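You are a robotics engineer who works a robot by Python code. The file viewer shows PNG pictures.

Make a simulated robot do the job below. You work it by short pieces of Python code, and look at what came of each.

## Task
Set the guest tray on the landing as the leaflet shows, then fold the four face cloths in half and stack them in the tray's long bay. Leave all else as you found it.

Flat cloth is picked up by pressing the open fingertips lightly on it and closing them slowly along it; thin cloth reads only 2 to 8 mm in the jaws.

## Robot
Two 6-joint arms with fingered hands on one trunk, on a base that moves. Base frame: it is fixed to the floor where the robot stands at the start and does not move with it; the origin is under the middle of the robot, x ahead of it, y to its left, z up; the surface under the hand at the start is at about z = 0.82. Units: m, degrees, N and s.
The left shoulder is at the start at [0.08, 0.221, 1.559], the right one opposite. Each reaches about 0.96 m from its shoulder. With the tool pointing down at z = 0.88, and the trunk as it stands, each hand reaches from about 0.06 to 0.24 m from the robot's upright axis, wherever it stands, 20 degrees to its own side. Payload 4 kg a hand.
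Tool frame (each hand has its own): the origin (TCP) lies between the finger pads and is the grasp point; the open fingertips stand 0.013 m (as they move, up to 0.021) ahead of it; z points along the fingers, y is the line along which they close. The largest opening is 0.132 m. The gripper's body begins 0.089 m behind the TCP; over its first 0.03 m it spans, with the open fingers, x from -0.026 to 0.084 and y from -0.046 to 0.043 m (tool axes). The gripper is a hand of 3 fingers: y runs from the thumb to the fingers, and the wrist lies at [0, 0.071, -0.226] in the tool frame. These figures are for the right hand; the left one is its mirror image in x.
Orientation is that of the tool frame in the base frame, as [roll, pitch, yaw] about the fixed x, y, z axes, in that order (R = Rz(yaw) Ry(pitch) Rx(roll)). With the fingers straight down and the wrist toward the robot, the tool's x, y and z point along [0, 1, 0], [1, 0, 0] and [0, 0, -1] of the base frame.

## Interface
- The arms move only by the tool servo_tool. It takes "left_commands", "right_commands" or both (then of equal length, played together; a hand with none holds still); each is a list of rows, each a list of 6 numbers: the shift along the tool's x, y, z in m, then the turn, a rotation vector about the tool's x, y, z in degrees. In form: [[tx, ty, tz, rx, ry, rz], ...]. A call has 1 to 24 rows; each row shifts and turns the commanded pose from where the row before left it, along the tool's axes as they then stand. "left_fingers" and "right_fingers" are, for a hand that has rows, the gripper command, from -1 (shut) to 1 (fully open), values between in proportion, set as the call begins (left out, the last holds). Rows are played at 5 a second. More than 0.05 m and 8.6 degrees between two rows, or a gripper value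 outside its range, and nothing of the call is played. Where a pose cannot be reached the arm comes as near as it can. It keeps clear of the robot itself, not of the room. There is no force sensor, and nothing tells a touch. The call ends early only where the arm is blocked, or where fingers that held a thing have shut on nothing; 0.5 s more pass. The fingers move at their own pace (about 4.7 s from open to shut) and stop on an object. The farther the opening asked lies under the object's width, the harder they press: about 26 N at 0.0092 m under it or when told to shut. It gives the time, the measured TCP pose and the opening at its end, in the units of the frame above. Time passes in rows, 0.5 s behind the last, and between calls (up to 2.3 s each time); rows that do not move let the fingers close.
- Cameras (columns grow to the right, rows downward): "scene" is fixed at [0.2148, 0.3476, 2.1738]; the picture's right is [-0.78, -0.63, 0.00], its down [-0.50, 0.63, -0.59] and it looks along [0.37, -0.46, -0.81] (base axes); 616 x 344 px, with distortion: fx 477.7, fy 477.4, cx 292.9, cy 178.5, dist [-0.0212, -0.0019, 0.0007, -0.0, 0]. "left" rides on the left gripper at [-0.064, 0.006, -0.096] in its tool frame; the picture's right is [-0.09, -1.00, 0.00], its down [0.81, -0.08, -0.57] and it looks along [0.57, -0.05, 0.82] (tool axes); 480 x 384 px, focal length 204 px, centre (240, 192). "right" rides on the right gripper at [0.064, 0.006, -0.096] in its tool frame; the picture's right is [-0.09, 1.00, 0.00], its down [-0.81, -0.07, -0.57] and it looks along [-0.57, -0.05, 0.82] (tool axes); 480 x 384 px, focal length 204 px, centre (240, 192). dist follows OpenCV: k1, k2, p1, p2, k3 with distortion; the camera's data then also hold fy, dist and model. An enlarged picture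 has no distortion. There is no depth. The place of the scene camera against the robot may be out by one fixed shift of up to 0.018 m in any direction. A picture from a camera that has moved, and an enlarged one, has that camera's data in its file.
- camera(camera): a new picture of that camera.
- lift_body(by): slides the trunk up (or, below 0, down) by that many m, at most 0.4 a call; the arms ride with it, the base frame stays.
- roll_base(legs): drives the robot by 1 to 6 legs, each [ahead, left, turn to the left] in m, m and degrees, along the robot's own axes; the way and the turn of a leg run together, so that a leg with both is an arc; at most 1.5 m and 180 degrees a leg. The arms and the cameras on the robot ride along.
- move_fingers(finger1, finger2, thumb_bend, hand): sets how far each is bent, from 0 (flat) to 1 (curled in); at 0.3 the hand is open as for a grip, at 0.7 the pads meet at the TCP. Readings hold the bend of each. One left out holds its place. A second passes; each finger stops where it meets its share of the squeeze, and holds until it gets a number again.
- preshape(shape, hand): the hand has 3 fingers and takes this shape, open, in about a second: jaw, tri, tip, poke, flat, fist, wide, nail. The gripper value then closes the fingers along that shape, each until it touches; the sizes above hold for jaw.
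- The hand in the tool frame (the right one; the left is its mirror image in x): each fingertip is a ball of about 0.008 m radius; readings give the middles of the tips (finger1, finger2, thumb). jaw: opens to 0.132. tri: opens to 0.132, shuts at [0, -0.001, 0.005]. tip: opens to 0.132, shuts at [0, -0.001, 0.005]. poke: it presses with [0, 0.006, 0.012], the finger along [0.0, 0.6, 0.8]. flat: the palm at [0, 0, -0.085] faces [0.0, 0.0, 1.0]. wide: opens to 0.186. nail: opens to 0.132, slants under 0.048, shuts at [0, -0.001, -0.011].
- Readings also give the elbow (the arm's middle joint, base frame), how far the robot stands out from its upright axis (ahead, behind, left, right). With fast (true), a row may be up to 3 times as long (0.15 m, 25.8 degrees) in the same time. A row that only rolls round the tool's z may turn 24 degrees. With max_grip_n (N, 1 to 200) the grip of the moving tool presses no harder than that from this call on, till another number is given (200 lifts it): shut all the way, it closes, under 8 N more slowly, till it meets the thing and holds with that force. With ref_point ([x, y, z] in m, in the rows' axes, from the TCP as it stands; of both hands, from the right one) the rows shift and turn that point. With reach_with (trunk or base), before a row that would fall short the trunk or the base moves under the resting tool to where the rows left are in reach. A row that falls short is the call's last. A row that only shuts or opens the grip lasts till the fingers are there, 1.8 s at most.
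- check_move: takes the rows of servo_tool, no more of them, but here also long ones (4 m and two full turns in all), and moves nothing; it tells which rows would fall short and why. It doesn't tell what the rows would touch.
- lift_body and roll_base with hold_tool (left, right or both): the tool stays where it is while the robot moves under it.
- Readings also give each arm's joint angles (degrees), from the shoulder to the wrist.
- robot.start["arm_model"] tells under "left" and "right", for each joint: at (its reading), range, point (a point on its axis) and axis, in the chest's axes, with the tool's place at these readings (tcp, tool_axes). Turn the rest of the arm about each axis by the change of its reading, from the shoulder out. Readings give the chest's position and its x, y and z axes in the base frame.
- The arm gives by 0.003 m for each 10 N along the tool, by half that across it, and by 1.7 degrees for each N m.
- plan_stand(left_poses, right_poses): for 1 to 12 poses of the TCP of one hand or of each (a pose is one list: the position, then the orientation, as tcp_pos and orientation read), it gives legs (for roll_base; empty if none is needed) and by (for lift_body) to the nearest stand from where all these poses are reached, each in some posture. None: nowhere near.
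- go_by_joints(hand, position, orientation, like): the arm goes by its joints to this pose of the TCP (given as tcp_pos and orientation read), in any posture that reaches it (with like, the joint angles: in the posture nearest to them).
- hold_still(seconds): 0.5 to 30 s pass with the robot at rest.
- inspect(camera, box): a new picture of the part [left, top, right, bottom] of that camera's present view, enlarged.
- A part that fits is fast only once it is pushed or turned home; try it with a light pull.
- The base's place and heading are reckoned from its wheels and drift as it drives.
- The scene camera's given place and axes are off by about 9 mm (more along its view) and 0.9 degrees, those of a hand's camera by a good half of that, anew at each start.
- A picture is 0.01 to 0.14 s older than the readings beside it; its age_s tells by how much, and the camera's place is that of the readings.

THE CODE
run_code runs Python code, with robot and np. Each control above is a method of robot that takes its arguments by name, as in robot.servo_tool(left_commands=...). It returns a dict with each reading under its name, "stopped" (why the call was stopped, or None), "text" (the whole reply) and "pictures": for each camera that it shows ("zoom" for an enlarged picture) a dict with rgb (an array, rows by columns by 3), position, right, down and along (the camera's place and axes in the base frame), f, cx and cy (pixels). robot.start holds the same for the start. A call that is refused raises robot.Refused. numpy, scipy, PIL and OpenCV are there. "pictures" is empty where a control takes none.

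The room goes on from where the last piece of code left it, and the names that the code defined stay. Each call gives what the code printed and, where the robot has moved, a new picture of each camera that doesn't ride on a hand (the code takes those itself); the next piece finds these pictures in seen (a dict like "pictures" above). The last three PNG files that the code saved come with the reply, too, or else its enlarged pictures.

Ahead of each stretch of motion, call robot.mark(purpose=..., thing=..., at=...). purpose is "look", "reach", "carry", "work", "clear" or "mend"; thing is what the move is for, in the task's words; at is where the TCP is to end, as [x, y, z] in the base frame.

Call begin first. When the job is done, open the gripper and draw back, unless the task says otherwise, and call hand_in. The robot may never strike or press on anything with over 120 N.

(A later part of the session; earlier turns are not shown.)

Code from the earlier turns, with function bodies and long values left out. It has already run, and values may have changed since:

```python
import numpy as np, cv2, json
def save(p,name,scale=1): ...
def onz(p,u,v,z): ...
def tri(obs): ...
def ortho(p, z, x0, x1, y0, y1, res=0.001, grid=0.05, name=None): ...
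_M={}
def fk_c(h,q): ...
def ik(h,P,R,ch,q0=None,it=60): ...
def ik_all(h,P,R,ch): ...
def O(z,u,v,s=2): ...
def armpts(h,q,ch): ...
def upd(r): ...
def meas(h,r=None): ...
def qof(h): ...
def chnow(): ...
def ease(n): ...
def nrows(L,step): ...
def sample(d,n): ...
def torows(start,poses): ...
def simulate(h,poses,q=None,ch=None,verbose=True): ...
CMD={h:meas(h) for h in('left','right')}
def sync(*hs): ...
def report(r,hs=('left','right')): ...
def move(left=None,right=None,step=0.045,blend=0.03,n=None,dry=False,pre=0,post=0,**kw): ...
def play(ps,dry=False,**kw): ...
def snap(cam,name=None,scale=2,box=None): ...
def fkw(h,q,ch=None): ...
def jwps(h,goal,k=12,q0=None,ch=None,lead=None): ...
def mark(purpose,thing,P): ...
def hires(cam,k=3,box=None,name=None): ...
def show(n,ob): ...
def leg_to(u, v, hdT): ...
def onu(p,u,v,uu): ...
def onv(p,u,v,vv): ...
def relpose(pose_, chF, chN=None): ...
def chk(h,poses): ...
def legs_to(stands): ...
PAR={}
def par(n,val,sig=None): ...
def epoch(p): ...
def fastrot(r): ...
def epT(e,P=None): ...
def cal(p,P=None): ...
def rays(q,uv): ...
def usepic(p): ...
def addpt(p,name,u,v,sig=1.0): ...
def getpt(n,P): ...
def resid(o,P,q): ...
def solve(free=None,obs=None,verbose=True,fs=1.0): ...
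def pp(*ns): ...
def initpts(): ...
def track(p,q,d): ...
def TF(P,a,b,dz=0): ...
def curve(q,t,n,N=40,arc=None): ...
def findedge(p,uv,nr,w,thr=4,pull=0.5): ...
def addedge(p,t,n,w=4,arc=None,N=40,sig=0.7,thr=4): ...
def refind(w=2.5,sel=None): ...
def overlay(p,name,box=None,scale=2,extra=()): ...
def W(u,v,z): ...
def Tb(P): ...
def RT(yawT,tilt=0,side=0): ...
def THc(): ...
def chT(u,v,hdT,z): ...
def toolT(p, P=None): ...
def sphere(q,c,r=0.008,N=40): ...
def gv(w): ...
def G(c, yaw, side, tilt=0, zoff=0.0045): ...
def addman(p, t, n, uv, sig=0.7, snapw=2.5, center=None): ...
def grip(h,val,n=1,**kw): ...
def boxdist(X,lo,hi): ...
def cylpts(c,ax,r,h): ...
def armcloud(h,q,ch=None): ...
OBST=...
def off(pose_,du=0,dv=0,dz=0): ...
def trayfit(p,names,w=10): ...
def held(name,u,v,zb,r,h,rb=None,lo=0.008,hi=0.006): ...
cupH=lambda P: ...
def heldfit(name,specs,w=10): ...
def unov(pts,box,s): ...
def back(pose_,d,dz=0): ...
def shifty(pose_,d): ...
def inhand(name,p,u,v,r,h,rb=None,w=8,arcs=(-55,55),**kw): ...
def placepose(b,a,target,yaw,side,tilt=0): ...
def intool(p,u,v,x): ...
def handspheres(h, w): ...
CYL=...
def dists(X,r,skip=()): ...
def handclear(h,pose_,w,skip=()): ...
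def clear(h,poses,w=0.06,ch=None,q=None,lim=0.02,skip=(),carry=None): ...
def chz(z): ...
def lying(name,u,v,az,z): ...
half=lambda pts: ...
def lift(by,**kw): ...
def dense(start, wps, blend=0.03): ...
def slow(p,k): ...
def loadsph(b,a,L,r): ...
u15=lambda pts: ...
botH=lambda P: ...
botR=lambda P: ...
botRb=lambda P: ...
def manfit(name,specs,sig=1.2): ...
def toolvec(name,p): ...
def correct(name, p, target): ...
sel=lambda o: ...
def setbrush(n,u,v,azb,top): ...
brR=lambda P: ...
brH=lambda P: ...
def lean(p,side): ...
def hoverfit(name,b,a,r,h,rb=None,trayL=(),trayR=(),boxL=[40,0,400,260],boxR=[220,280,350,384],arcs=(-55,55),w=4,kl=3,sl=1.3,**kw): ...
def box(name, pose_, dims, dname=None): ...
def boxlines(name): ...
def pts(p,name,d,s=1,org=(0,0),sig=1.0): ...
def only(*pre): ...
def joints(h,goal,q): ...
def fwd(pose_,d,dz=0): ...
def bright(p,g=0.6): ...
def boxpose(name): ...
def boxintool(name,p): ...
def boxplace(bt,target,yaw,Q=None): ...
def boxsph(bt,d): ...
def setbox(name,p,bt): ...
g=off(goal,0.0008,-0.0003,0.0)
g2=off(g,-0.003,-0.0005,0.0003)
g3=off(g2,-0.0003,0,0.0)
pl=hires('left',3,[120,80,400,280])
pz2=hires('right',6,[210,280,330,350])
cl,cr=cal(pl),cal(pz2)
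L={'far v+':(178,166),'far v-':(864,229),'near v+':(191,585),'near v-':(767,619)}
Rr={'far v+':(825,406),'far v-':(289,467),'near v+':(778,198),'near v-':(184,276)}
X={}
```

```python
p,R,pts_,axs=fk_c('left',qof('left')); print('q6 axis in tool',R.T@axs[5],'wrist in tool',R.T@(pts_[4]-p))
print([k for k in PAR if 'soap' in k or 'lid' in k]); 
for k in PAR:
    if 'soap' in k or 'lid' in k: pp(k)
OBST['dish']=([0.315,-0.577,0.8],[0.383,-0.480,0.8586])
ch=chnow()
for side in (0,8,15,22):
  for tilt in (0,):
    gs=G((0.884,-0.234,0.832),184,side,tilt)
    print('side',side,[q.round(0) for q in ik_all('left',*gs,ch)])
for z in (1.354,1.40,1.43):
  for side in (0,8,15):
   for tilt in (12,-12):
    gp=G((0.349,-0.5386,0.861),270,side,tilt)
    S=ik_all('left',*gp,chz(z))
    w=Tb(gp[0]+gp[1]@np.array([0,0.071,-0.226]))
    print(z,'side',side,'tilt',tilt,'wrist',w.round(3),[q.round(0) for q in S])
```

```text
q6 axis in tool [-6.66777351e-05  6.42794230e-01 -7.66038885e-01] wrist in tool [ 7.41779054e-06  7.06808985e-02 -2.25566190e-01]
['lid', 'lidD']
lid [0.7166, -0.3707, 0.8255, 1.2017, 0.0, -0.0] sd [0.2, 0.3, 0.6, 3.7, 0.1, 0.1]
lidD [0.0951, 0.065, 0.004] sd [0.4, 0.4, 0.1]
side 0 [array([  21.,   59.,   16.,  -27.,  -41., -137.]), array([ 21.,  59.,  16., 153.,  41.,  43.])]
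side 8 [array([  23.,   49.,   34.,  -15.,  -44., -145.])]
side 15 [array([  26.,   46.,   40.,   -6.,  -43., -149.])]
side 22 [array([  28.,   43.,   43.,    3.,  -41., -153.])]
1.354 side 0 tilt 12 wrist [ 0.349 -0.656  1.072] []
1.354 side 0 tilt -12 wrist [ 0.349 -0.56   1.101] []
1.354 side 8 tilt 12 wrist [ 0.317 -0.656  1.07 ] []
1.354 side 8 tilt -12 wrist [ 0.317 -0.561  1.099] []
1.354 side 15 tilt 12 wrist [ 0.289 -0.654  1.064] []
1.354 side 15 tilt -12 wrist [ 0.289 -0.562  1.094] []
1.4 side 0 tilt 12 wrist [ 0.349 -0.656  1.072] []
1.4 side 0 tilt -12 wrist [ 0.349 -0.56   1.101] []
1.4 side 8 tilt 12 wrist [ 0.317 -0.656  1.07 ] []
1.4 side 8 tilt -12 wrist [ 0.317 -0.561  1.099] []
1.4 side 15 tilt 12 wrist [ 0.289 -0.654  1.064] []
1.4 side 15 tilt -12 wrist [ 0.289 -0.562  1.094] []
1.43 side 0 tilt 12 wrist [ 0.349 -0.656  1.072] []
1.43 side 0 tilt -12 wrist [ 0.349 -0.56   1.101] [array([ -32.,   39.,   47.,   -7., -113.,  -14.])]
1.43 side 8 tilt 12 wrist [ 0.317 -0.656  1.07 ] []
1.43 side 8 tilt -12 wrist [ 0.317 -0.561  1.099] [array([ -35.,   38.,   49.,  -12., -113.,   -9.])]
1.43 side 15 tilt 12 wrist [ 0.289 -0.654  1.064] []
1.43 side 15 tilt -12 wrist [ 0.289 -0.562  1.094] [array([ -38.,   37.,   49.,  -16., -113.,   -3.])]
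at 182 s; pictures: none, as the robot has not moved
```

```python
for z in (1.354,1.38,1.41,1.44,1.47):
  out=[]
  for tilt in (-12,-16,-20,-24):
    gp=G((0.349,-0.5386,0.861),270,15,tilt)
    q,e=ik('left',*gp,chz(z),[-38,37,49,-16,-110,-3]); out.append((tilt,int(q[4]),round(e,4)))
  gs=G((0.884,-0.234,0.832),184,15,-3); q,e=ik('left',*gs,chz(z),[26,46,40,-6,-43,-149])
  print(z,out,'soap',q.round(0),round(e,4))
# lid
for z in (1.354,1.44):
  for yawR in (150,180,210,240):
    a=G((0.7166,-0.3707,0.842),yawR-21.35,0,0); b=G((0.349,-0.5286,0.875),yawR,0,0)
    print(z,yawR,'pick',[q.round(0) for q in ik_all('left',*a,chz(z))],'place',[q.round(0) for q in ik_all('left',*b,chz(z))])
```

```text
1.354 [(-12, -115, np.float64(0.0672)), (-16, -115, np.float64(0.0564)), (-20, -115, np.float64(0.0432)), (-24, -115, np.float64(0.0279))] soap [  26.   49.   33.   -4.  -43. -149.] 0.0001
1.38 [(-12, -115, np.float64(0.0402)), (-16, -115, np.float64(0.0306)), (-20, -115, np.float64(0.0183)), (-24, -115, np.float64(0.0038))] soap [  26.   55.   18.   -5.  -34. -148.] 0.0001
1.41 [(-12, -115, np.float64(0.0083)), (-16, -115, np.float64(0.0005)), (-20, -113, np.float64(0.0)), (-24, -110, np.float64(0.0))] soap [  26.   58.    7.   -6.  -25. -147.] 0.0193
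1.44 [(-12, -110, np.float64(0.0)), (-16, -109, np.float64(0.0)), (-20, -108, np.float64(0.0001)), (-24, -105, np.float64(0.0))] soap [  26.   58.    2.   -6.  -21. -147.] 0.0337
1.47 [(-12, -103, np.float64(0.0)), (-16, -103, np.float64(0.0)), (-20, -102, np.float64(0.0001)), (-24, -100, np.float64(0.0))] soap [  26.   56.    2.   -6.  -19. -147.] 0.0495
1.354 150 pick [array([  8.,  32.,  67.,  11., -60., 163.])] place [array([ -37.,   25.,   84.,  -31.,  -83., -132.]), array([-37.,  25.,  84., 149.,  83.,  48.])]
1.354 180 pick [array([   5.,   32.,   66.,  -14.,  -61., -158.])] place [array([ -38.,   30.,   75.,  -40.,  -98., -105.]), array([-38.,  30.,  75., 140.,  98.,  75.])]
1.354 210 pick [array([   2.,   37.,   59.,  -32.,  -71., -124.]), array([  2.,  37.,  59., 148.,  71.,  56.])] place [array([ -38.,   37.,   64.,  -40., -113.,  -80.]), array([-38.,  37.,  64., 140., 113., 100.])]
1.354 240 pick [array([  0.,  45.,  45., -40., -85., -95.]), array([  0.,  45.,  45., 140.,  85.,  85.])] place []
1.44 150 pick [array([  8.,  34.,  50.,  13., -45., 159.])] place [array([ -37.,   23.,   72.,  -32.,  -71., -124.]), array([-37.,  23.,  72., 148.,  71.,  56.])]
1.44 180 pick [array([   5.,   34.,   49.,  -17.,  -46., -153.]), array([  5.,  34.,  49., 163.,  46.,  27.])] place [array([-38.,  30.,  62., -40., -87., -96.]), array([-38.,  30.,  62., 140.,  87.,  84.])]
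1.44 210 pick [array([   2.,   40.,   38.,  -37.,  -57., -113.]), array([  2.,  40.,  38., 143.,  57.,  67.])] place [array([ -38.,   38.,   48.,  -37., -101.,  -70.]), array([-38.,  38.,  48., 143., 101., 110.])]
1.44 240 pick [] place [array([ -36.,   47.,   31.,  -26., -109.,  -41.]), array([-36.,  47.,  31., 154., 109., 139.])]
at 182 s; pictures: none, as the robot has not moved
```

```python
CYL['soap']=(0.884,-0.234,0.036,0.837)
OBST['lid']=([0.67,-0.425,0.8],[0.765,-0.315,0.830])
g4=off(CMD['left'],0,0,-0.001)
out1=[slow(off(g4,-0.002,0,0.03),2),off(g4,-0.012,0.0,0.10),off(g4,-0.012,0.12,0.115)]
ps=move(left=out1,dry=True,step=0.035)
clear('left',ps['left'],w=0.106,lim=0.02)
qs,_=simulate('left',ps['left'],verbose=False); qA=qs[-1]
pre=G((0.76,-0.234,0.895),184,15,-3); qB,e=ik('left',*pre,ch,[26,46,40,-6,-43,-149]); print(qA.round(0),qB.round(0),e)
def jpath(h,qA,qB,ch=None,n=30,w=0.07,lim=0.05,skip=()):
    best={}; zs=[]
    for i,a in enumerate(np.linspace(0,1,n)):
        q=qA+a*(qB-qA); ps_=fkw(h,q,ch); zs.append(Tb(ps_[0]))
        D={k:dists(X,0,skip) for k,X in armcloud(h,q,ch).items() if k!='cam'}; D['hand']=handclear(h,ps_,w,skip)
        for k,d in D.items():
            for n_,x in d.items():
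                if x<best.get((k,n_),(lim,))[0]: best[(k,n_)]=(round(x,3),i)
    print(best); print(np.array(zs)[::3].round(3).tolist())
jpath('left',qA,qB,w=0.106,lim=0.07)
```

```text
rows 9
left ik err 0.0001 max dq 7 qend [-38.   8. 123. -11. -88. 162.] qmin [-39.   8.  89. -12. -88. 162.] qmax [-38.  21. 123. -11. -65. 167.] elbow zmin 0.99 vmin -0.14 wrist vmin -0.459
every row is in reach
left fingertips at the last pose, as now bent (base frame): [[0.265, -0.422, 0.97], [0.243, -0.417, 0.962], [0.231, -0.526, 0.966]]
clear left {('hand', 'divider'): (0.01, 0), ('hand', 'bayN'): (0.02, 0), ('hand', 'trayR'): (0.009, 0), ('hand', 'recsh'): (0.007, 0), ('hand', 'dish'): (0.004, 0)}
[-38.   8. 123. -11. -88. 162.] [  22.   25.   86.   -6.  -72. -147.] 1.4259731720958194e-06
{('hand', 'divider'): (0.067, 0), ('hand', 'bayN'): (0.063, 0), ('hand', 'brush1'): (0.008, 4), ('hand', 'brush1b'): (0.013, 4), ('hand', 'botg'): (0.046, 4), ('hand', 'brush2'): (0.063, 4), ('hand', 'botb'): (0.057, 5), ('hand', 'brush2b'): (0.069, 4), ('hand', 'cup1'): (0.055, 7), ('drum', 'shelf'): (0.024, 29), ('hand', 'holder'): (0.042, 27), ('flange', 'shelf'): (0.035, 29), ('hand', 'table'): (0.059, 29), ('hand', 'soap'): (0.053, 29)}
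[[0.335, -0.409, 0.97], [0.427, -0.417, 0.987], [0.508, -0.432, 1.012], [0.571, -0.451, 1.036], [0.617, -0.469, 1.049], [0.648, -0.478, 1.045], [0.671, -0.47, 1.023], [0.691, -0.438, 0.989], [0.712, -0.38, 0.95], [0.739, -0.298, 0.915]]
at 182 s; pictures: scene
```

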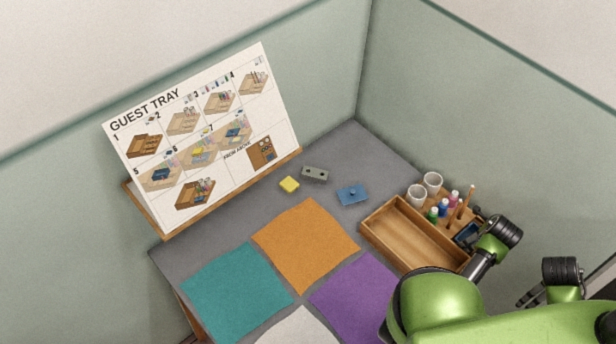

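```python
A=G((0.43,-0.26,0.985),92,-10,0)
out1=[slow(off(g4,-0.002,0,0.03),2),off(g4,-0.012,0.0,0.10),off(g4,-0.008,0.13,0.115),A]
ds=dense(CMD['left'],out1,0.04); ps={'left':sample(ds,nrows(ds[0][-1],0.04))}; print(len(ps['left']))
clear('left',ps['left'],w=0.106,lim=0.03)
qs,_=simulate('left',ps['left']); qA=qs[-1]
pre=G((0.715,-0.215,0.915),184,15,-3); qB,e=ik('left',*pre,ch,[26,46,40,-6,-43,-149]); print(qA.round(0),qB.round(0),e)
jpath('left',qA,qB,w=0.106,lim=0.09)
```

```text
13
clear left {('hand', 'table'): (0.024, 0), ('hand', 'divider'): (0.01, 0), ('hand', 'bayN'): (0.02, 0), ('hand', 'deck'): (0.022, 0), ('hand', 'trayN'): (0.021, 0), ('hand', 'trayR'): (0.009, 0), ('hand', 'recsh'): (0.008, 0), ('hand', 'dish'): (0.004, 0), ('hand', 'brush1'): (0.024, 0), ('hand', 'brush1b'): (0.029, 0)}
left ik err 0.0001 max dq 7 qend [  -6.   -2.  140.   16. -100.  148.] qmin [ -39.   -2.   89.  -12. -100.  148.] qmax [ -6.  21. 140.  16. -65. 167.] elbow zmin 0.98 vmin -0.14 wrist vmin -0.459
[  -6.   -2.  140.   16. -100.  148.] [  22.   19.   99.   -6.  -79. -148.] 1.082417448349619e-05
{('hand', 'bayL'): (0.052, 27), ('flange', 'shelf'): (0.057, 29), ('hand', 'bayF'): (0.052, 27), ('drum', 'shelf'): (0.065, 29), ('hand', 'shelf'): (0.085, 28), ('hand', 'holder'): (0.083, 27), ('hand', 'table'): (0.079, 29)}
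[[0.429, -0.26, 0.989], [0.509, -0.265, 0.997], [0.577, -0.28, 1.018], [0.628, -0.302, 1.042], [0.659, -0.327, 1.058], [0.674, -0.349, 1.06], [0.678, -0.359, 1.043], [0.679, -0.349, 1.011], [0.684, -0.316, 0.972], [0.699, -0.26, 0.936]]
at 182 s; pictures: none, as the robot has not moved
```

```python
mark('clear','soap dish',A[0])
r=play({'left':[g4,g4]},left_fingers=gv(0.106))
pl=hires('left',3,[120,80,400,280]); pz2=hires('right',6,[210,280,330,350])
save(bright(pl,0.7),'l.png',1.3); save(bright(pz2,0.5),'b.png',1.5)
```

```text
left T [ 0.3464 -0.5282  0.8558] err mm [-0.8  0.7  0.5] deg 0.16 w 0.1056 q [-38.  17.  89. -12. -64. 168.]
stopped None clock 183.4 chest z 1.3541
at 183 s; pictures: scene, l.png, b.png
```

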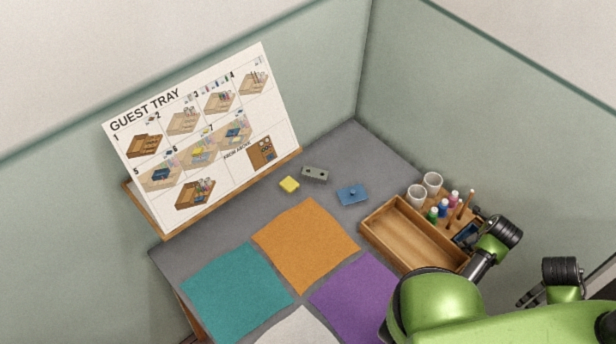

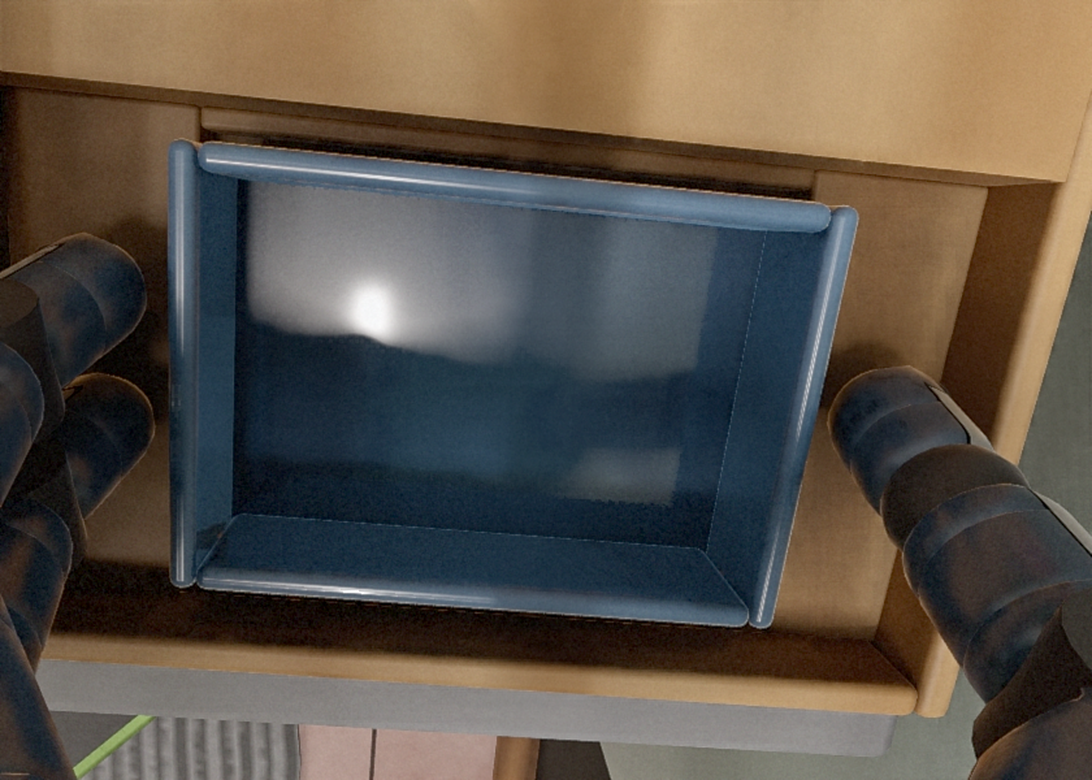

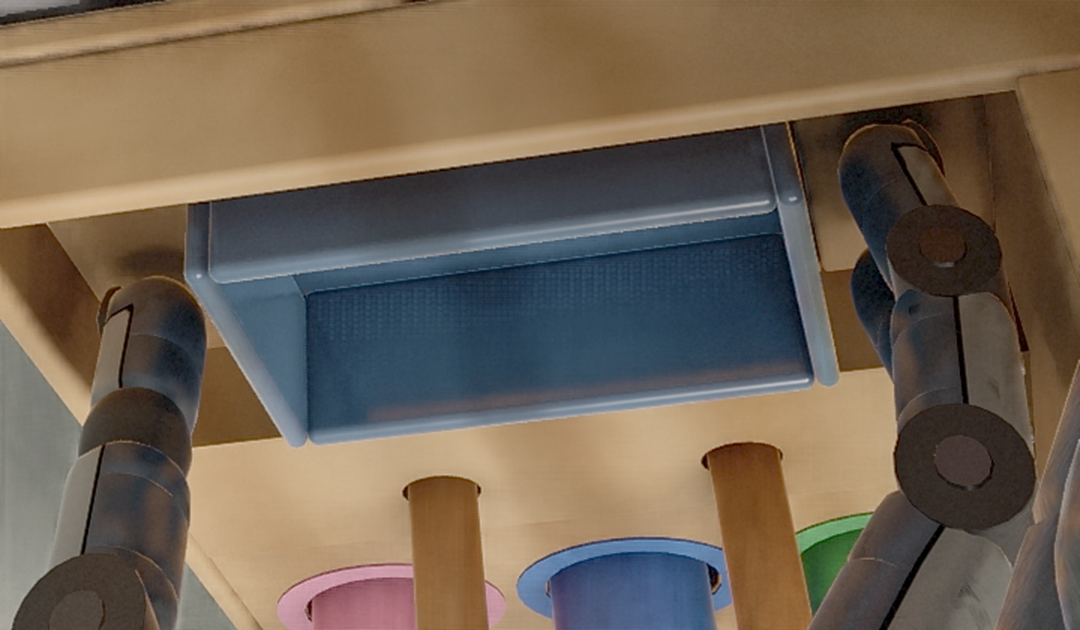

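```python
cl,cr=cal(pl),cal(pz2)
L={'far v+':(183,154),'far v-':(844,218),'near v+':(183,577),'near v-':(761,617)}
Rr={'far v+':(826,375),'far v-':(296,436),'near v+':(790,199),'near v-':(197,274)}
X={}
for k in L:
    X[k],e=tri([(cl,L[k][0]/1.3,L[k][1]/1.3),(cr,Rr[k][0]/1.5,Rr[k][1]/1.5)]); print(k,X[k].round(4),e)
DC=np.mean(list(X.values()),0); d=(X['far v+']+X['near v+']-X['far v-']-X['near v-']); DAZ=np.degrees(np.arctan2(d[1],d[0])); print(DC,DAZ)
assert np.ptp([x[2] for x in X.values()])<0.0015
r=move(left=out1,blend=0.04,step=0.04)
```

```text
far v+ [ 0.3791 -0.4813  0.8583] [0.0001, 0.0001]
far v- [ 0.3791 -0.5729  0.858 ] [0.0001, 0.0001]
near v+ [ 0.3173 -0.4812  0.8586] [0.0001, 0.0001]
near v- [ 0.317  -0.5727  0.8582] [0.0, 0.0]
[ 0.34815531 -0.52699713  0.85826548] 89.92576326008694
left T [ 0.4283 -0.2591  0.9902] err mm [-0.9  1.   0.8] deg 0.26 w 0.1053 q [  -6.   -2.  141.   17. -101.  148.]
stopped None clock 186.5 chest z 1.3541
at 187 s; pictures: scene
```

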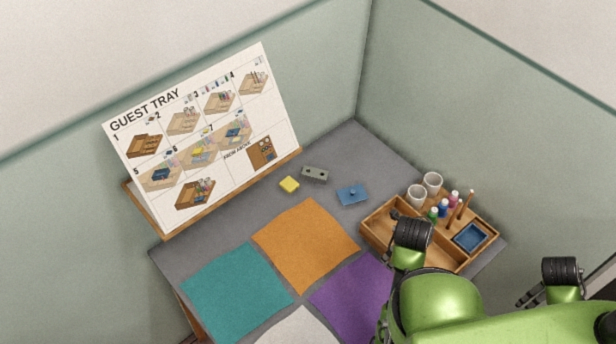

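```python
mark('reach','soap',W(0.884,-0.234,0.835))
r=joints('left',pre,qB)
pl=hires('left',3,None); save(pl,'l.png',0.8)
```

```text
left T [ 0.715  -0.2145  0.9194] err mm [-0.1 -0.6  0.1] deg 0.21 w 0.1053 q [  22.   19.  100.   -6.  -79. -148.]
stopped None clock 193.9 chest z 1.3541
at 194 s; pictures: scene, l.png
```

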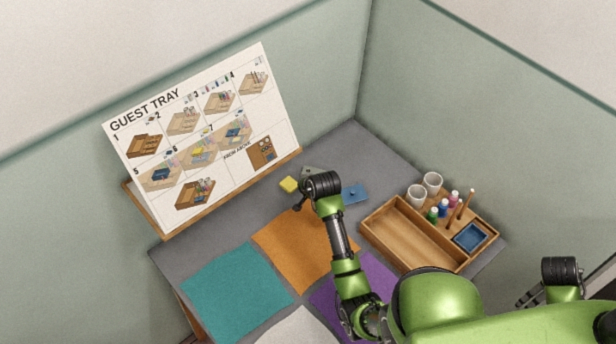

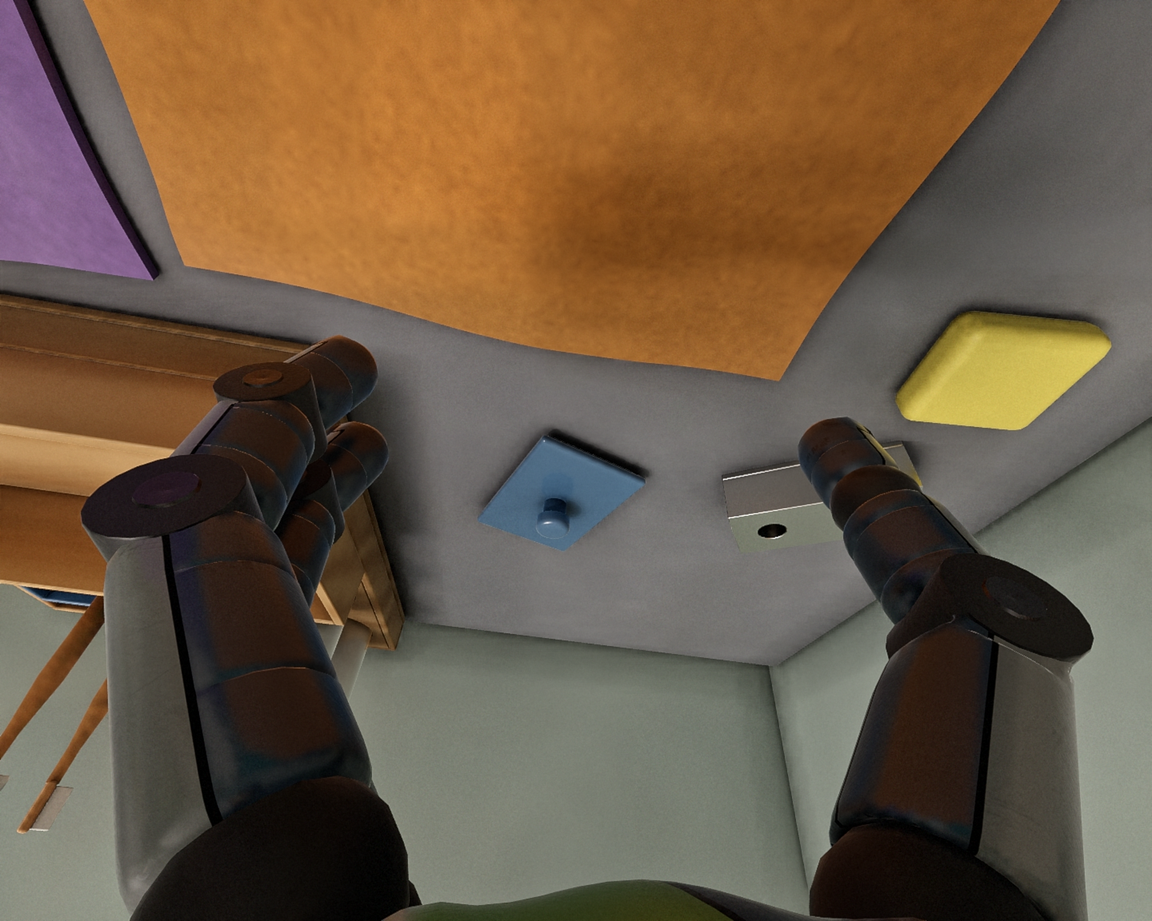

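```python
box('soap',[0.884,-0.234,0.8203,np.radians(4),0,0],[0.055,0.048,0.016])
pz=hires('left',6,[360,115,480,195]); overlay(pz,'a.png',scale=1.5,extra=boxlines('soap'))
o=ortho(cal(pl),0.8283,0.82,0.95,-0.30,-0.17,res=0.0002,grid=0.01,name='b.png')
ps_=hires('scene',6,[265,160,325,205]); o=ortho(cal(ps_),0.8283,0.82,0.95,-0.30,-0.17,res=0.0002,grid=0.01,name='c.png')
```

```text
at 194 s; pictures: a.png, b.png, c.png
```

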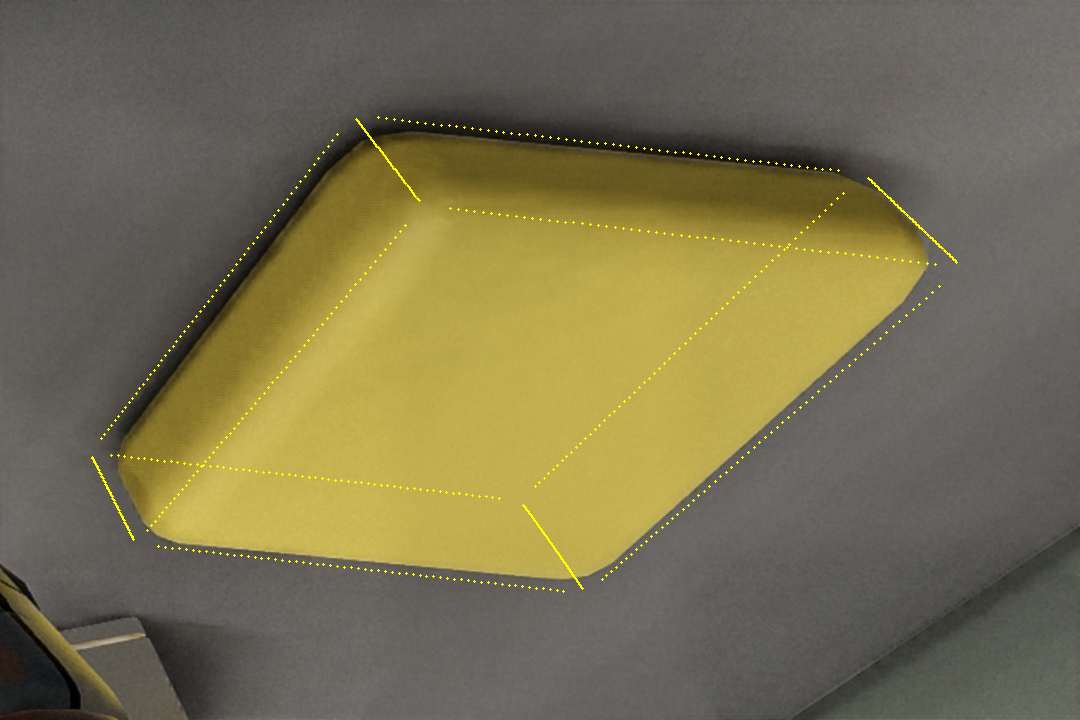

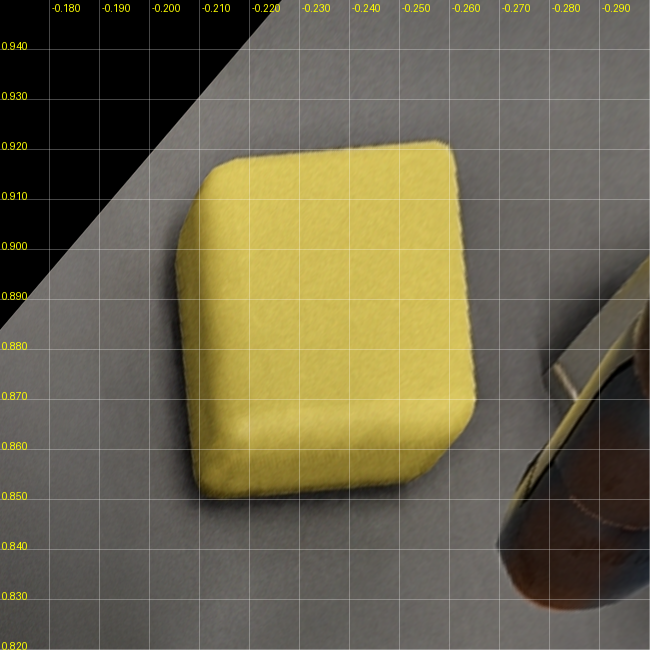

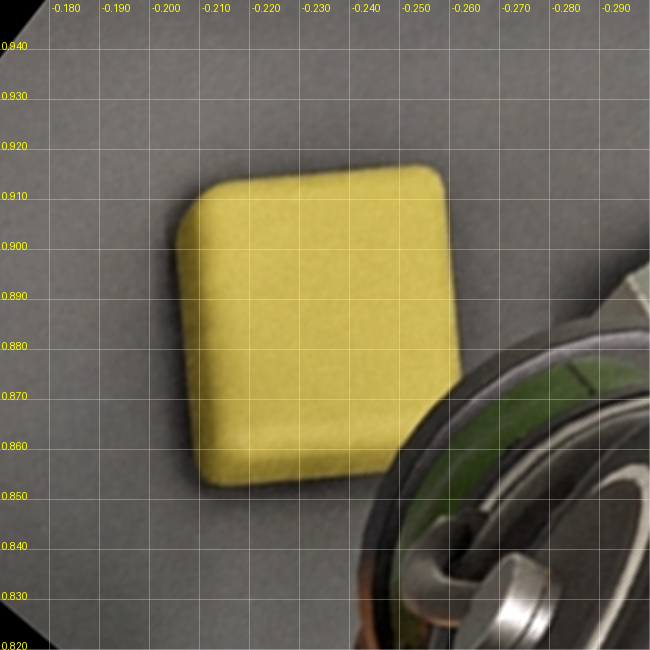

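```python
gs=G((0.884,-0.234,0.8308),184.3,8,-2)
wp=[G((0.79,-0.230,0.866),184.3,10,-2),off(gs,-0.01,0,0.026),slow(off(gs,0,0,0.016),1.5),slow(gs,2)]
ds=dense(CMD['left'],wp,0.02); ps={'left':sample(ds,nrows(ds[0][-1],0.03))}; print(len(ps['left']))
clear('left',ps['left'],w=0.075,lim=0.03); qs,_=simulate('left',ps['left'])
for p in ps['left']: print(Tb(p[0]).round(3), {k:round(v,3) for k,v in handclear('left',p,0.075).items() if v<0.02})
```

```text
10
clear left {('drum', 'shelf'): (0.009, 5), ('hand', 'soap'): (0.001, 8), ('hand', 'table'): (-0.003, 9), ('fore', 'shelf'): (0.019, 5), ('drum', 'brR'): (0.01, 8), ('hand', 'holder'): (0.028, 9), ('flange', 'brR'): (0.021, 7), ('hand', 'wallB'): (0.027, 9)}
left ik err 0.0001 max dq 11 qend [  24.   52.   28.  -14.  -44. -144.] qmin [  21.   20.   28.  -14.  -78. -148.] qmax [  24.   52.   96.   -7.  -44. -144.] elbow zmin 1.02 vmin -0.09 wrist vmin -0.207
[ 0.725 -0.216  0.913] {}
[ 0.744 -0.22   0.901] {}
[ 0.766 -0.224  0.886] {}
[ 0.788 -0.228  0.874] {}
[ 0.813 -0.23   0.868] {'soap': 0.016}
[ 0.84  -0.232  0.865] {'soap': 0.013}
[ 0.866 -0.233  0.862] {'soap': 0.011}
[ 0.882 -0.233  0.852] {'table': 0.014, 'soap': 0.004}
[ 0.884 -0.233  0.841] {'table': 0.003, 'soap': 0.001}
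[ 0.884 -0.233  0.835] {'table': -0.003, 'soap': 0.001}
at 194 s; pictures: none, as the robot has not moved
```

```python
wp=[G((0.80,-0.230,0.872),184.3,10,12),G((0.879,-0.234,0.856),184.3,8,10),slow(G((0.884,-0.234,0.843),184.3,8,3),1.5),slow(gs,2)]
ds=dense(CMD['left'],wp,0.02); ps={'left':sample(ds,nrows(ds[0][-1],0.03))}; print(len(ps['left']))
clear('left',ps['left'],w=0.078,lim=0.03); qs,_=simulate('left',ps['left'])
for p in ps['left']: print(Tb(p[0]).round(3), {k:round(v,3) for k,v in handclear('left',p,0.078).items() if v<0.02})
mark('reach','soap',gs[0])
r=play(ps,left_fingers=gv(0.078))
pl=hires('left',3,[120,80,400,280]); setbox_=None; overlay(pl,'l.png',scale=1.3,extra=boxlines('soap'))
P_,R_=meas('left')
for t in r['left_fingertips']: print(Tb(P_+R_@np.array(t)).round(4))
```

```text
12
clear left {('hand', 'table'): (-0.003, 11), ('drum', 'shelf'): (0.025, 6), ('hand', 'holder'): (0.028, 11), ('hand', 'soap'): (0.003, 11), ('drum', 'brR'): (0.011, 11), ('hand', 'wallB'): (0.027, 11), ('flange', 'brR'): (0.029, 11)}
left ik err 0.0001 max dq 9 qend [  24.   52.   28.  -14.  -44. -144.] qmin [  19.   20.   28.  -21.  -76. -148.] qmax [  24.   52.   97.   -8.  -44. -143.] elbow zmin 1.01 vmin -0.09 wrist vmin -0.210
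[ 0.726 -0.216  0.914] {}
[ 0.747 -0.22   0.903] {}
[ 0.771 -0.224  0.89 ] {}
[ 0.796 -0.228  0.879] {}
[ 0.823 -0.231  0.872] {}
[ 0.85  -0.232  0.866] {'table': 0.019}
[ 0.873 -0.233  0.86 ] {'table': 0.014, 'soap': 0.015}
[ 0.881 -0.233  0.855] {'table': 0.01, 'soap': 0.008}
[ 0.883 -0.233  0.849] {'table': 0.007, 'soap': 0.005}
[ 0.884 -0.233  0.843] {'table': 0.003, 'soap': 0.003}
[ 0.884 -0.233  0.838] {'table': 0.0, 'soap': 0.003}
[ 0.884 -0.233  0.835] {'table': -0.003, 'soap': 0.003}
left T [ 0.8848 -0.2334  0.836 ] err mm [ 0.7 -0.1  0.7] deg 0.28 w 0.0774 q [  24.   51.   32.  -14.  -46. -145.]
stopped None clock 196.7 chest z 1.3541
[ 0.8379 -0.2261  0.8311]
[ 0.8389 -0.2503  0.8332]
[ 0.933  -0.2304  0.8314]
at 197 s; pictures: scene, l.png
```

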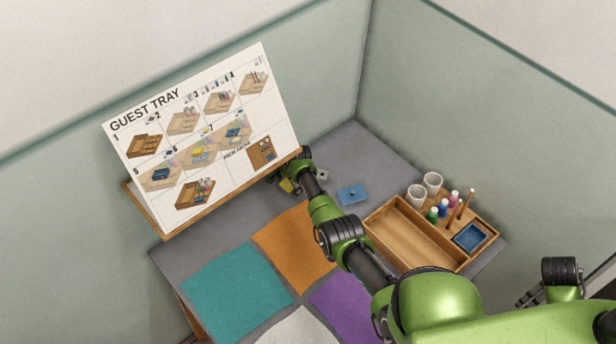

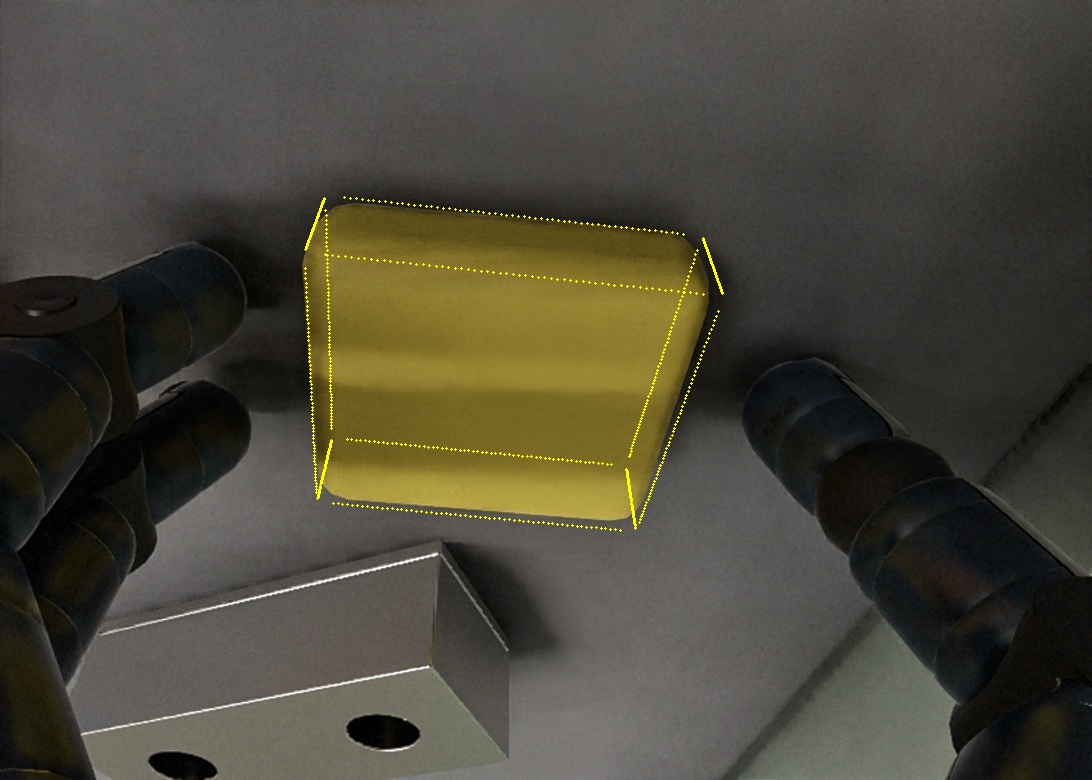

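```python
gs2=off(gs,-0.001,0,-0.0012)
r=play({'left':[gs2]*5},left_fingers=gv(0.03),max_grip_n=8)
print(r['left_fingertips'])
pl=hires('left',3,[120,80,400,280]); overlay(pl,'l.png',scale=1.3,extra=boxlines('soap'))
```

```text
left T [ 0.8851 -0.2338  0.8359] err mm [ 2.  -0.4  1.8] deg 0.53 w 0.0522 q [  24.   50.   32.  -14.  -45. -145.]
stopped None clock 198.0 chest z 1.3541
[[-0.0117, 0.0319, 0.0049], [0.0116, 0.0328, 0.0047], [0.0005, -0.037, 0.0039]]
at 198 s; pictures: scene, l.png
```

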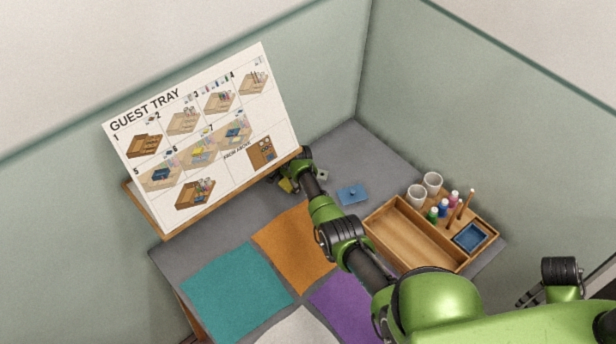

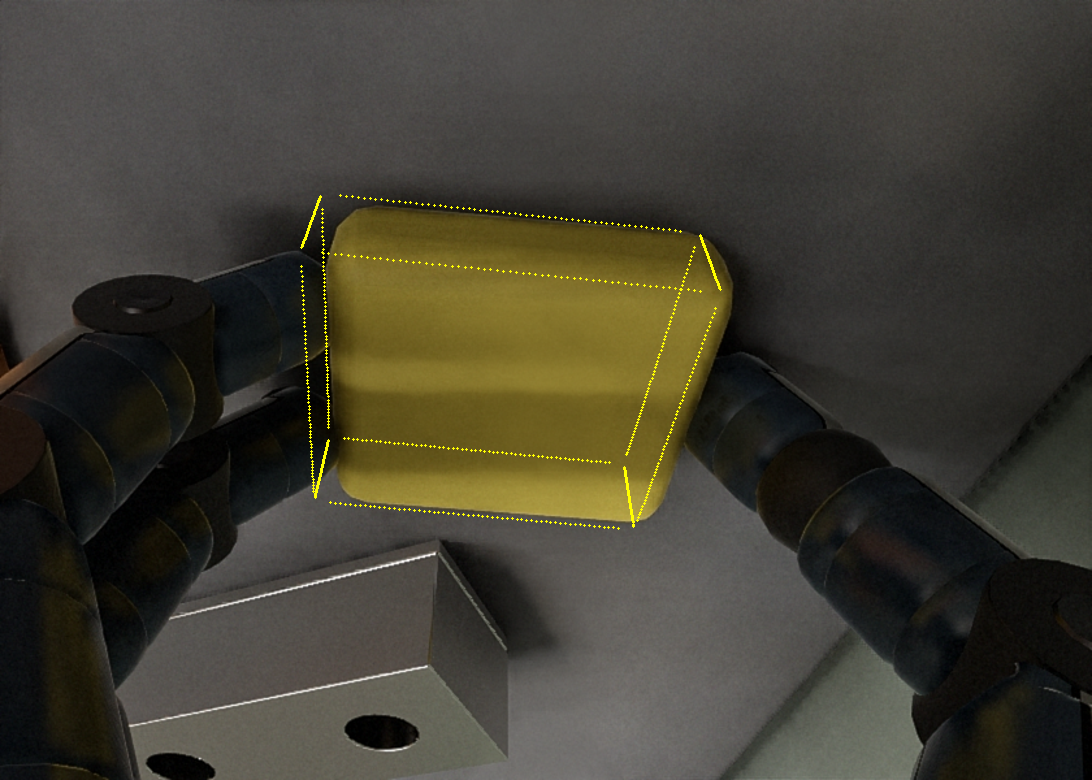

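```python
PAR['soap'][0]+=0.003; PAR['soap'][1]+=0.0002
bs=boxintool('soap',pl); print(bs[0])
CYL.pop('soap',None); OBST.pop('dish',None)
def dishwalls(DC):
    u,v,z=DC; a,b=0.031,0.0458
    return {'dN':([u-a-0.002,v-b-0.002,0.8],[u-a+0.002,v+b+0.002,z+0.0015]),'dF':([u+a-0.002,v-b-0.002,0.8],[u+a+0.002,v+b+0.002,z+0.0015]),
            'dL':([u-a,v+b-0.002,0.8],[u+a,v+b+0.002,z+0.0015]),'dR':([u-a,v-b-0.002,0.8],[u+a,v-b+0.002,z+0.0015])}
OBST.update(dishwalls(DC))
sph=boxsph(bs,[0.055,0.048,0.016])
for tilt in(-14,-18):
  for dv in(-0.004,-0.007,-0.010,-0.013):
    for z in np.arange(0.875,0.84,-0.0005):
        R=RT(270,tilt,8); gp=(W(DC[0],DC[1]+dv,z)-R@(bs[0]+bs[1]@[0,0,0.008]),R)
        d=handclear('left',gp,0.060); m=min(d[k] for k in('dL','dR','dN','dF'))
        if m<0.002: break
    Ls=Tb(sph[:,:3]@gp[1].T+gp[0]); dl=dists(Ls,0.003)
    print(tilt,dv,'soap centre z',round(z,4),'lowest',(Ls[:,2].min()-0.003).round(4),{k:round(v,4) for k,v in d.items() if v<0.012},{k:round(v,4) for k,v in dl.items() if k[0]=='d' and v<0.012})
```

```text
[-0.00197124 -0.00224975  0.01542233]
-14 -0.004 soap centre z 0.868 lowest 0.8547 {'dL': 0.002, 'dR': 0.0109} {'dN': 0.0051, 'dF': 0.0048}
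-14 -0.007 soap centre z 0.866 lowest 0.8527 {'dL': 0.0018, 'dR': 0.0088} {'dN': 0.0051, 'dF': 0.0048, 'dR': 0.0105}
-14 -0.01 soap centre z 0.8625 lowest 0.8492 {'recsh': 0.0087, 'dL': 0.0018, 'dR': 0.0053} {'dN': 0.005, 'dF': 0.0048, 'dR': 0.0062}
-14 -0.013 soap centre z 0.8585 lowest 0.8452 {'recsh': 0.0047, 'dL': 0.0019, 'dR': 0.0021} {'dN': 0.0048, 'dF': 0.0048, 'dR': 0.0027}
-18 -0.004 soap centre z 0.871 lowest 0.8562 {'dL': 0.0019} {'dN': 0.0052, 'dF': 0.0048}
-18 -0.007 soap centre z 0.869 lowest 0.8542 {'dL': 0.0017} {'dN': 0.0051, 'dF': 0.0048}
-18 -0.01 soap centre z 0.866 lowest 0.8512 {'recsh': 0.0098, 'dL': 0.002, 'dR': 0.0115} {'dN': 0.0051, 'dF': 0.0048, 'dR': 0.0092}
-18 -0.013 soap centre z 0.8625 lowest 0.8477 {'recsh': 0.0063, 'dL': 0.0019, 'dR': 0.0083} {'dN': 0.005, 'dF': 0.0048, 'dR': 0.0046}
at 198 s; pictures: none, as the robot has not moved
```

```python
R=RT(270,-13,8); gp=(W(DC[0],DC[1]-0.010,0.8615)-R@(bs[0]+bs[1]@[0,0,0.008]),R); print(Tb(gp[0]))
o1=[slow(G((0.882,-0.234,0.852),184.3,8,5),1.5),G((0.80,-0.232,0.875),186,9,10),G((0.66,-0.225,0.905),196,10,0)]
ds=dense(CMD['left'],o1,0.02); p1=sample(ds,nrows(ds[0][-1],0.04)); print(len(p1))
clear('left',p1,w=0.054,lim=0.03,carry=sph); qs,_=simulate('left',p1)
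ch2=chz(1.354+0.09); st=(p1[-1][0]+[0,0,0.09],p1[-1][1])
hov=off(gp,0,0,0.028)
o2=[G((0.46,-0.28,0.985),228,10,-8),G((0.335,-0.40,0.965),255,12,-14),slow(off(gp,-0.008,0.015,0.07),1.3),slow(hov,1.6)]
ds=dense(st,o2,0.05); p2=sample(ds,nrows(ds[0][-1],0.04)); print(len(p2))
clear('left',p2+[gp],w=0.054,lim=0.035,carry=sph,ch=ch2,q=qs[-1]); _=simulate('left',p2+[gp],q=qs[-1],ch=ch2)
# distance to the parked right hand
pr_=Tb(CMD['right'][0])+[0,0,0.09]; print(pr_)
```

```text
[ 0.34797457 -0.53728888  0.86931522]
9
clear left {('drum', 'brR'): (0.02, 0), ('hand', 'table'): (0.002, 0), ('hand', 'holder'): (0.028, 0), ('load', 'holder'): (0.026, 1), ('drum', 'shelf'): (0.018, 2)}
left ik err 0.0000 max dq 15 qend [  12.   13.  107.  -23.  -85. -133.] qmin [  12.   13.   37.  -23.  -85. -145.] qmax [  23.   48.  107.  -15.  -46. -133.] elbow zmin 1.00 vmin -0.08 wrist vmin -0.208
17
clear left {('hand', 'divider'): (0.021, 17), ('hand', 'dL'): (0.004, 17), ('load', 'dN'): (0.005, 17), ('load', 'dF'): (0.005, 17), ('hand', 'dN'): (0.013, 17), ('hand', 'dF'): (0.014, 17), ('hand', 'dR'): (0.003, 17), ('load', 'deck'): (0.015, 17), ('load', 'trayN'): (0.019, 17), ('load', 'dL'): (0.026, 17), ('load', 'dR'): (0.006, 17), ('hand', 'table'): (0.025, 17), ('hand', 'deck'): (0.025, 17), ('hand', 'trayN'): (0.027, 17), ('hand', 'trayR'): (0.029, 17), ('hand', 'recsh'): (0.009, 17), ('load', 'recsh'): (0.009, 17)}
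left ik err 0.1206 max dq 13 qend [ -35.   37.   48.  -11. -111.   -8.] qmin [ -36.    3.   48.  -38. -115. -129.] qmax [ 10.  37. 118. -11. -87.  -8.] elbow zmin 1.07 vmin -0.22 wrist vmin -0.556
[ 0.0992252  -0.50347017  0.9864    ]
at 198 s; pictures: none, as the robot has not moved
```

```python
q0=qs[-1]
for c,yaws in(((0.48,-0.29,0.955),(190,205,220)),((0.34,-0.41,0.945),(205,225,245)),((0.338,-0.515,0.925),(240,255,270))):
  for yaw in yaws:
    out=[]
    for side,tilt in((10,0),(10,-14),(25,0),(25,-14),(25,-28),(10,-28)):
        q,e=ik('left',*G(c,yaw,side,tilt),ch2,[-20,20,90,-30,-100,yaw-290]); out.append((side,tilt,int(q[4]),int(q[5]),round(float(e),3)))
    print(c,yaw,out)
```

```text
(0.48, -0.29, 0.955) 190 [(10, 0, -89, -116, 0.0), (10, -14, -95, -121, 0.0), (25, 0, -74, -109, 0.0), (25, -14, -82, -115, 0.0), (25, -28, -90, -117, 0.0), (10, -28, -101, -124, 0.0)]
(0.48, -0.29, 0.955) 205 [(10, 0, -98, -104, 0.0), (10, -14, -100, -107, 0.0), (25, 0, -84, -93, 0.0), (25, -14, -86, -98, 0.0), (25, -28, -90, -101, 0.0), (10, -28, -103, -109, 0.0)]
(0.48, -0.29, 0.955) 220 [(10, 0, -107, -92, 0.0), (10, -14, -107, -93, 0.0), (25, 0, -96, -79, 0.0), (25, -14, -94, -82, 0.0), (25, -28, -93, -84, 0.0), (10, -28, -106, -95, 0.0)]
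(0.34, -0.41, 0.945) 205 [(10, 0, -110, -84, 0.0), (10, -14, -108, -84, 0.0), (25, 0, -100, -72, 0.0), (25, -14, -97, -72, 0.0), (25, -28, -94, -73, 0.0), (10, -28, -106, -85, 0.0)]
(0.34, -0.41, 0.945) 225 [(10, 0, -115, -67, 0.047), (10, -14, -115, -65, 0.018), (25, 0, -115, -56, 0.002), (25, -14, -109, -53, 0.0), (25, -28, -101, -51, 0.0), (10, -28, -111, -64, 0.0)]
(0.34, -0.41, 0.945) 245 [(10, 0, -115, -49, 0.119), (10, -14, -115, -45, 0.075), (25, 0, -115, -40, 0.085), (25, -14, -115, -34, 0.04), (25, -28, -111, -28, 0.0), (10, -28, -115, -42, 0.015)]
(0.338, -0.515, 0.925) 240 [(10, 0, -115, -43, 0.037), (10, -14, -115, -42, 0.009), (25, 0, -115, -34, 0.016), (25, -14, -112, -32, 0.0), (25, -28, -103, -29, 0.0), (10, -28, -108, -41, 0.0)]
(0.338, -0.515, 0.925) 255 [(10, 0, -115, -27, 0.067), (10, -14, -115, -26, 0.039), (25, 0, -115, -19, 0.054), (25, -14, -115, -16, 0.021), (25, -28, -109, -12, 0.0), (10, -28, -112, -25, 0.0)]
(0.338, -0.515, 0.925) 270 [(10, 0, -115, -9, 0.084), (10, -14, -115, -9, 0.06), (25, 0, -115, -1, 0.074), (25, -14, -115, 0, 0.05), (25, -28, -114, 4, 0.0), (10, -28, -115, -7, 0.004)]
at 198 s; pictures: none, as the robot has not moved
```

```python
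LZ=0.12
o1=[slow(G((0.882,-0.234,0.852),184.3,8,5),1.5),G((0.80,-0.232,0.868),186,9,10),G((0.68,-0.225,0.868),194,12,0)]
ds=dense(CMD['left'],o1,0.02); p1=sample(ds,nrows(ds[0][-1],0.04)); print(len(p1))
clear('left',p1,w=0.054,lim=0.03,carry=sph); qs,_=simulate('left',p1)
ch2=chz(1.354+LZ); st=(p1[-1][0]+[0,0,LZ],p1[-1][1])
def gpt(du,dv,dz,yaw=270,side=8,tilt=-13):
    R=RT(yaw,tilt,side); return (W(DC[0]+du,DC[1]-0.010+dv,0.8615+dz)-R@(bs[0]+bs[1]@[0,0,0.008]),R)
hov=gpt(0,0,0.028,270,8,-16)
o2=[G((0.48,-0.29,0.965),215,18,-10),G((0.34,-0.41,0.950),243,20,-24),slow(gpt(-0.006,0.012,0.062,266,12,-22),1.2),slow(hov,1.5)]
ds=dense(st,o2,0.05); p2=sample(ds,nrows(ds[0][-1],0.04)); print(len(p2))
clear('left',p2,w=0.054,lim=0.045,carry=sph,ch=ch2,q=qs[-1]); _=simulate('left',p2+[gp],q=qs[-1],ch=ch2)
```

```text
9
clear left {('drum', 'brR'): (0.019, 0), ('hand', 'table'): (0.001, 0), ('hand', 'holder'): (0.028, 0), ('load', 'holder'): (0.026, 1), ('drum', 'shelf'): (0.02, 2)}
left ik err 0.0000 max dq 13 qend [  15.   12.  100.  -20.  -76. -133.] qmin [  15.   12.   36.  -21.  -76. -145.] qmax [  23.   48.  100.  -15.  -46. -133.] elbow zmin 1.00 vmin -0.08 wrist vmin -0.209
17
clear left {('load', 'bayN'): (0.029, 12), ('hand', 'divider'): (0.021, 12), ('load', 'divider'): (0.021, 12), ('hand', 'bayN'): (0.043, 13), ('load', 'brush1'): (0.041, 16), ('hand', 'dL'): (0.024, 16), ('load', 'dN'): (0.017, 16), ('load', 'dF'): (0.017, 16), ('load', 'dL'): (0.033, 16), ('hand', 'recsh'): (0.035, 16), ('hand', 'dN'): (0.03, 16), ('hand', 'dF'): (0.029, 16), ('hand', 'dR'): (0.033, 16), ('load', 'deck'): (0.027, 16), ('load', 'trayN'): (0.029, 16), ('load', 'recsh'): (0.036, 16), ('load', 'dR'): (0.029, 16), ('load', 'brush2'): (0.04, 16), ('hand', 'deck'): (0.04, 16), ('hand', 'trayN'):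 (0.044, 16)}
left ik err 0.0000 max dq 14 qend [ -35.   39.   39.  -11. -104.   -7.] qmin [ -36.   -3.   39.  -31. -115. -130.] qmax [ 13.  39. 115. -11. -78.  -7.] elbow zmin 1.10 vmin -0.23 wrist vmin -0.556
at 198 s; pictures: none, as the robot has not moved
```

```python
mark('carry','soap',gp[0])
r=play({'left':p1})
r=lift(LZ)
o2=[G((0.48,-0.29,0.972),212,20,-12),G((0.345,-0.41,0.958),236,24,-28),slow(gpt(-0.006,0.012,0.066,262,14,-24),1.2),slow(hov,1.5)]
ps=move(left=o2,blend=0.05,step=0.04,dry=True)
clear('left',ps['left'],w=0.054,lim=0.035,carry=sph)
pl=hires('left',3,[120,80,400,280]); setbox('soap',pl,bs); overlay(pl,'l.png',scale=1.0,extra=boxlines('soap'))
```

```text
left T [ 0.6796 -0.2243  0.8723] err mm [-0.2 -0.2 -0.1] deg 0.31 w 0.0516 q [  15.   12.  101.  -20.  -76. -133.]
stopped None clock 200.3 chest z 1.3541
left T [ 0.6793 -0.2241  0.9912] err mm [-0.5 -0.  -1.2] deg 0.25 w 0.0516 q [  15.   12.  101.  -20.  -76. -133.]
right T [ 0.0996 -0.504   1.015 ] err mm [ 0.4 -0.5 -1.4] deg 0.00 w 0.132 q [ -10.  -14.  135.  -36.  -99. -128.]
stopped None clock 202.2 chest z 1.474
rows 18
left ik err 0.0000 max dq 12 qend [ -35.   34.   53.  -11. -110.   -8.] qmin [ -36.   -5.   53.  -27. -112. -130.] qmax [ 13.  34. 117. -11. -78.  -8.] elbow zmin 1.10 vmin -0.21 wrist vmin -0.543
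every row is in reach
left fingertips at the last pose, as now bent (base frame): [[0.209, -0.63, 0.9], [0.232, -0.634, 0.903], [0.235, -0.567, 0.883]]
clear left {('load', 'divider'): (0.025, 12), ('hand', 'divider'): (0.025, 12), ('load', 'bayN'): (0.035, 12), ('load', 'dN'): (0.017, 17), ('hand', 'dN'): (0.03, 17), ('hand', 'dF'): (0.029, 17), ('hand', 'dL'): (0.024, 17), ('load', 'deck'): (0.027, 17), ('load', 'trayN'): (0.029, 17), ('load', 'dF'): (0.017, 17), ('load', 'dL'): (0.033, 17), ('hand', 'dR'): (0.033, 17), ('load', 'dR'): (0.029, 17)}
predicted [ 0.6818 -0.2247  0.9757  0.2414 -0.0679 -0.028 ]
at 202 s; pictures: scene, l.png
```

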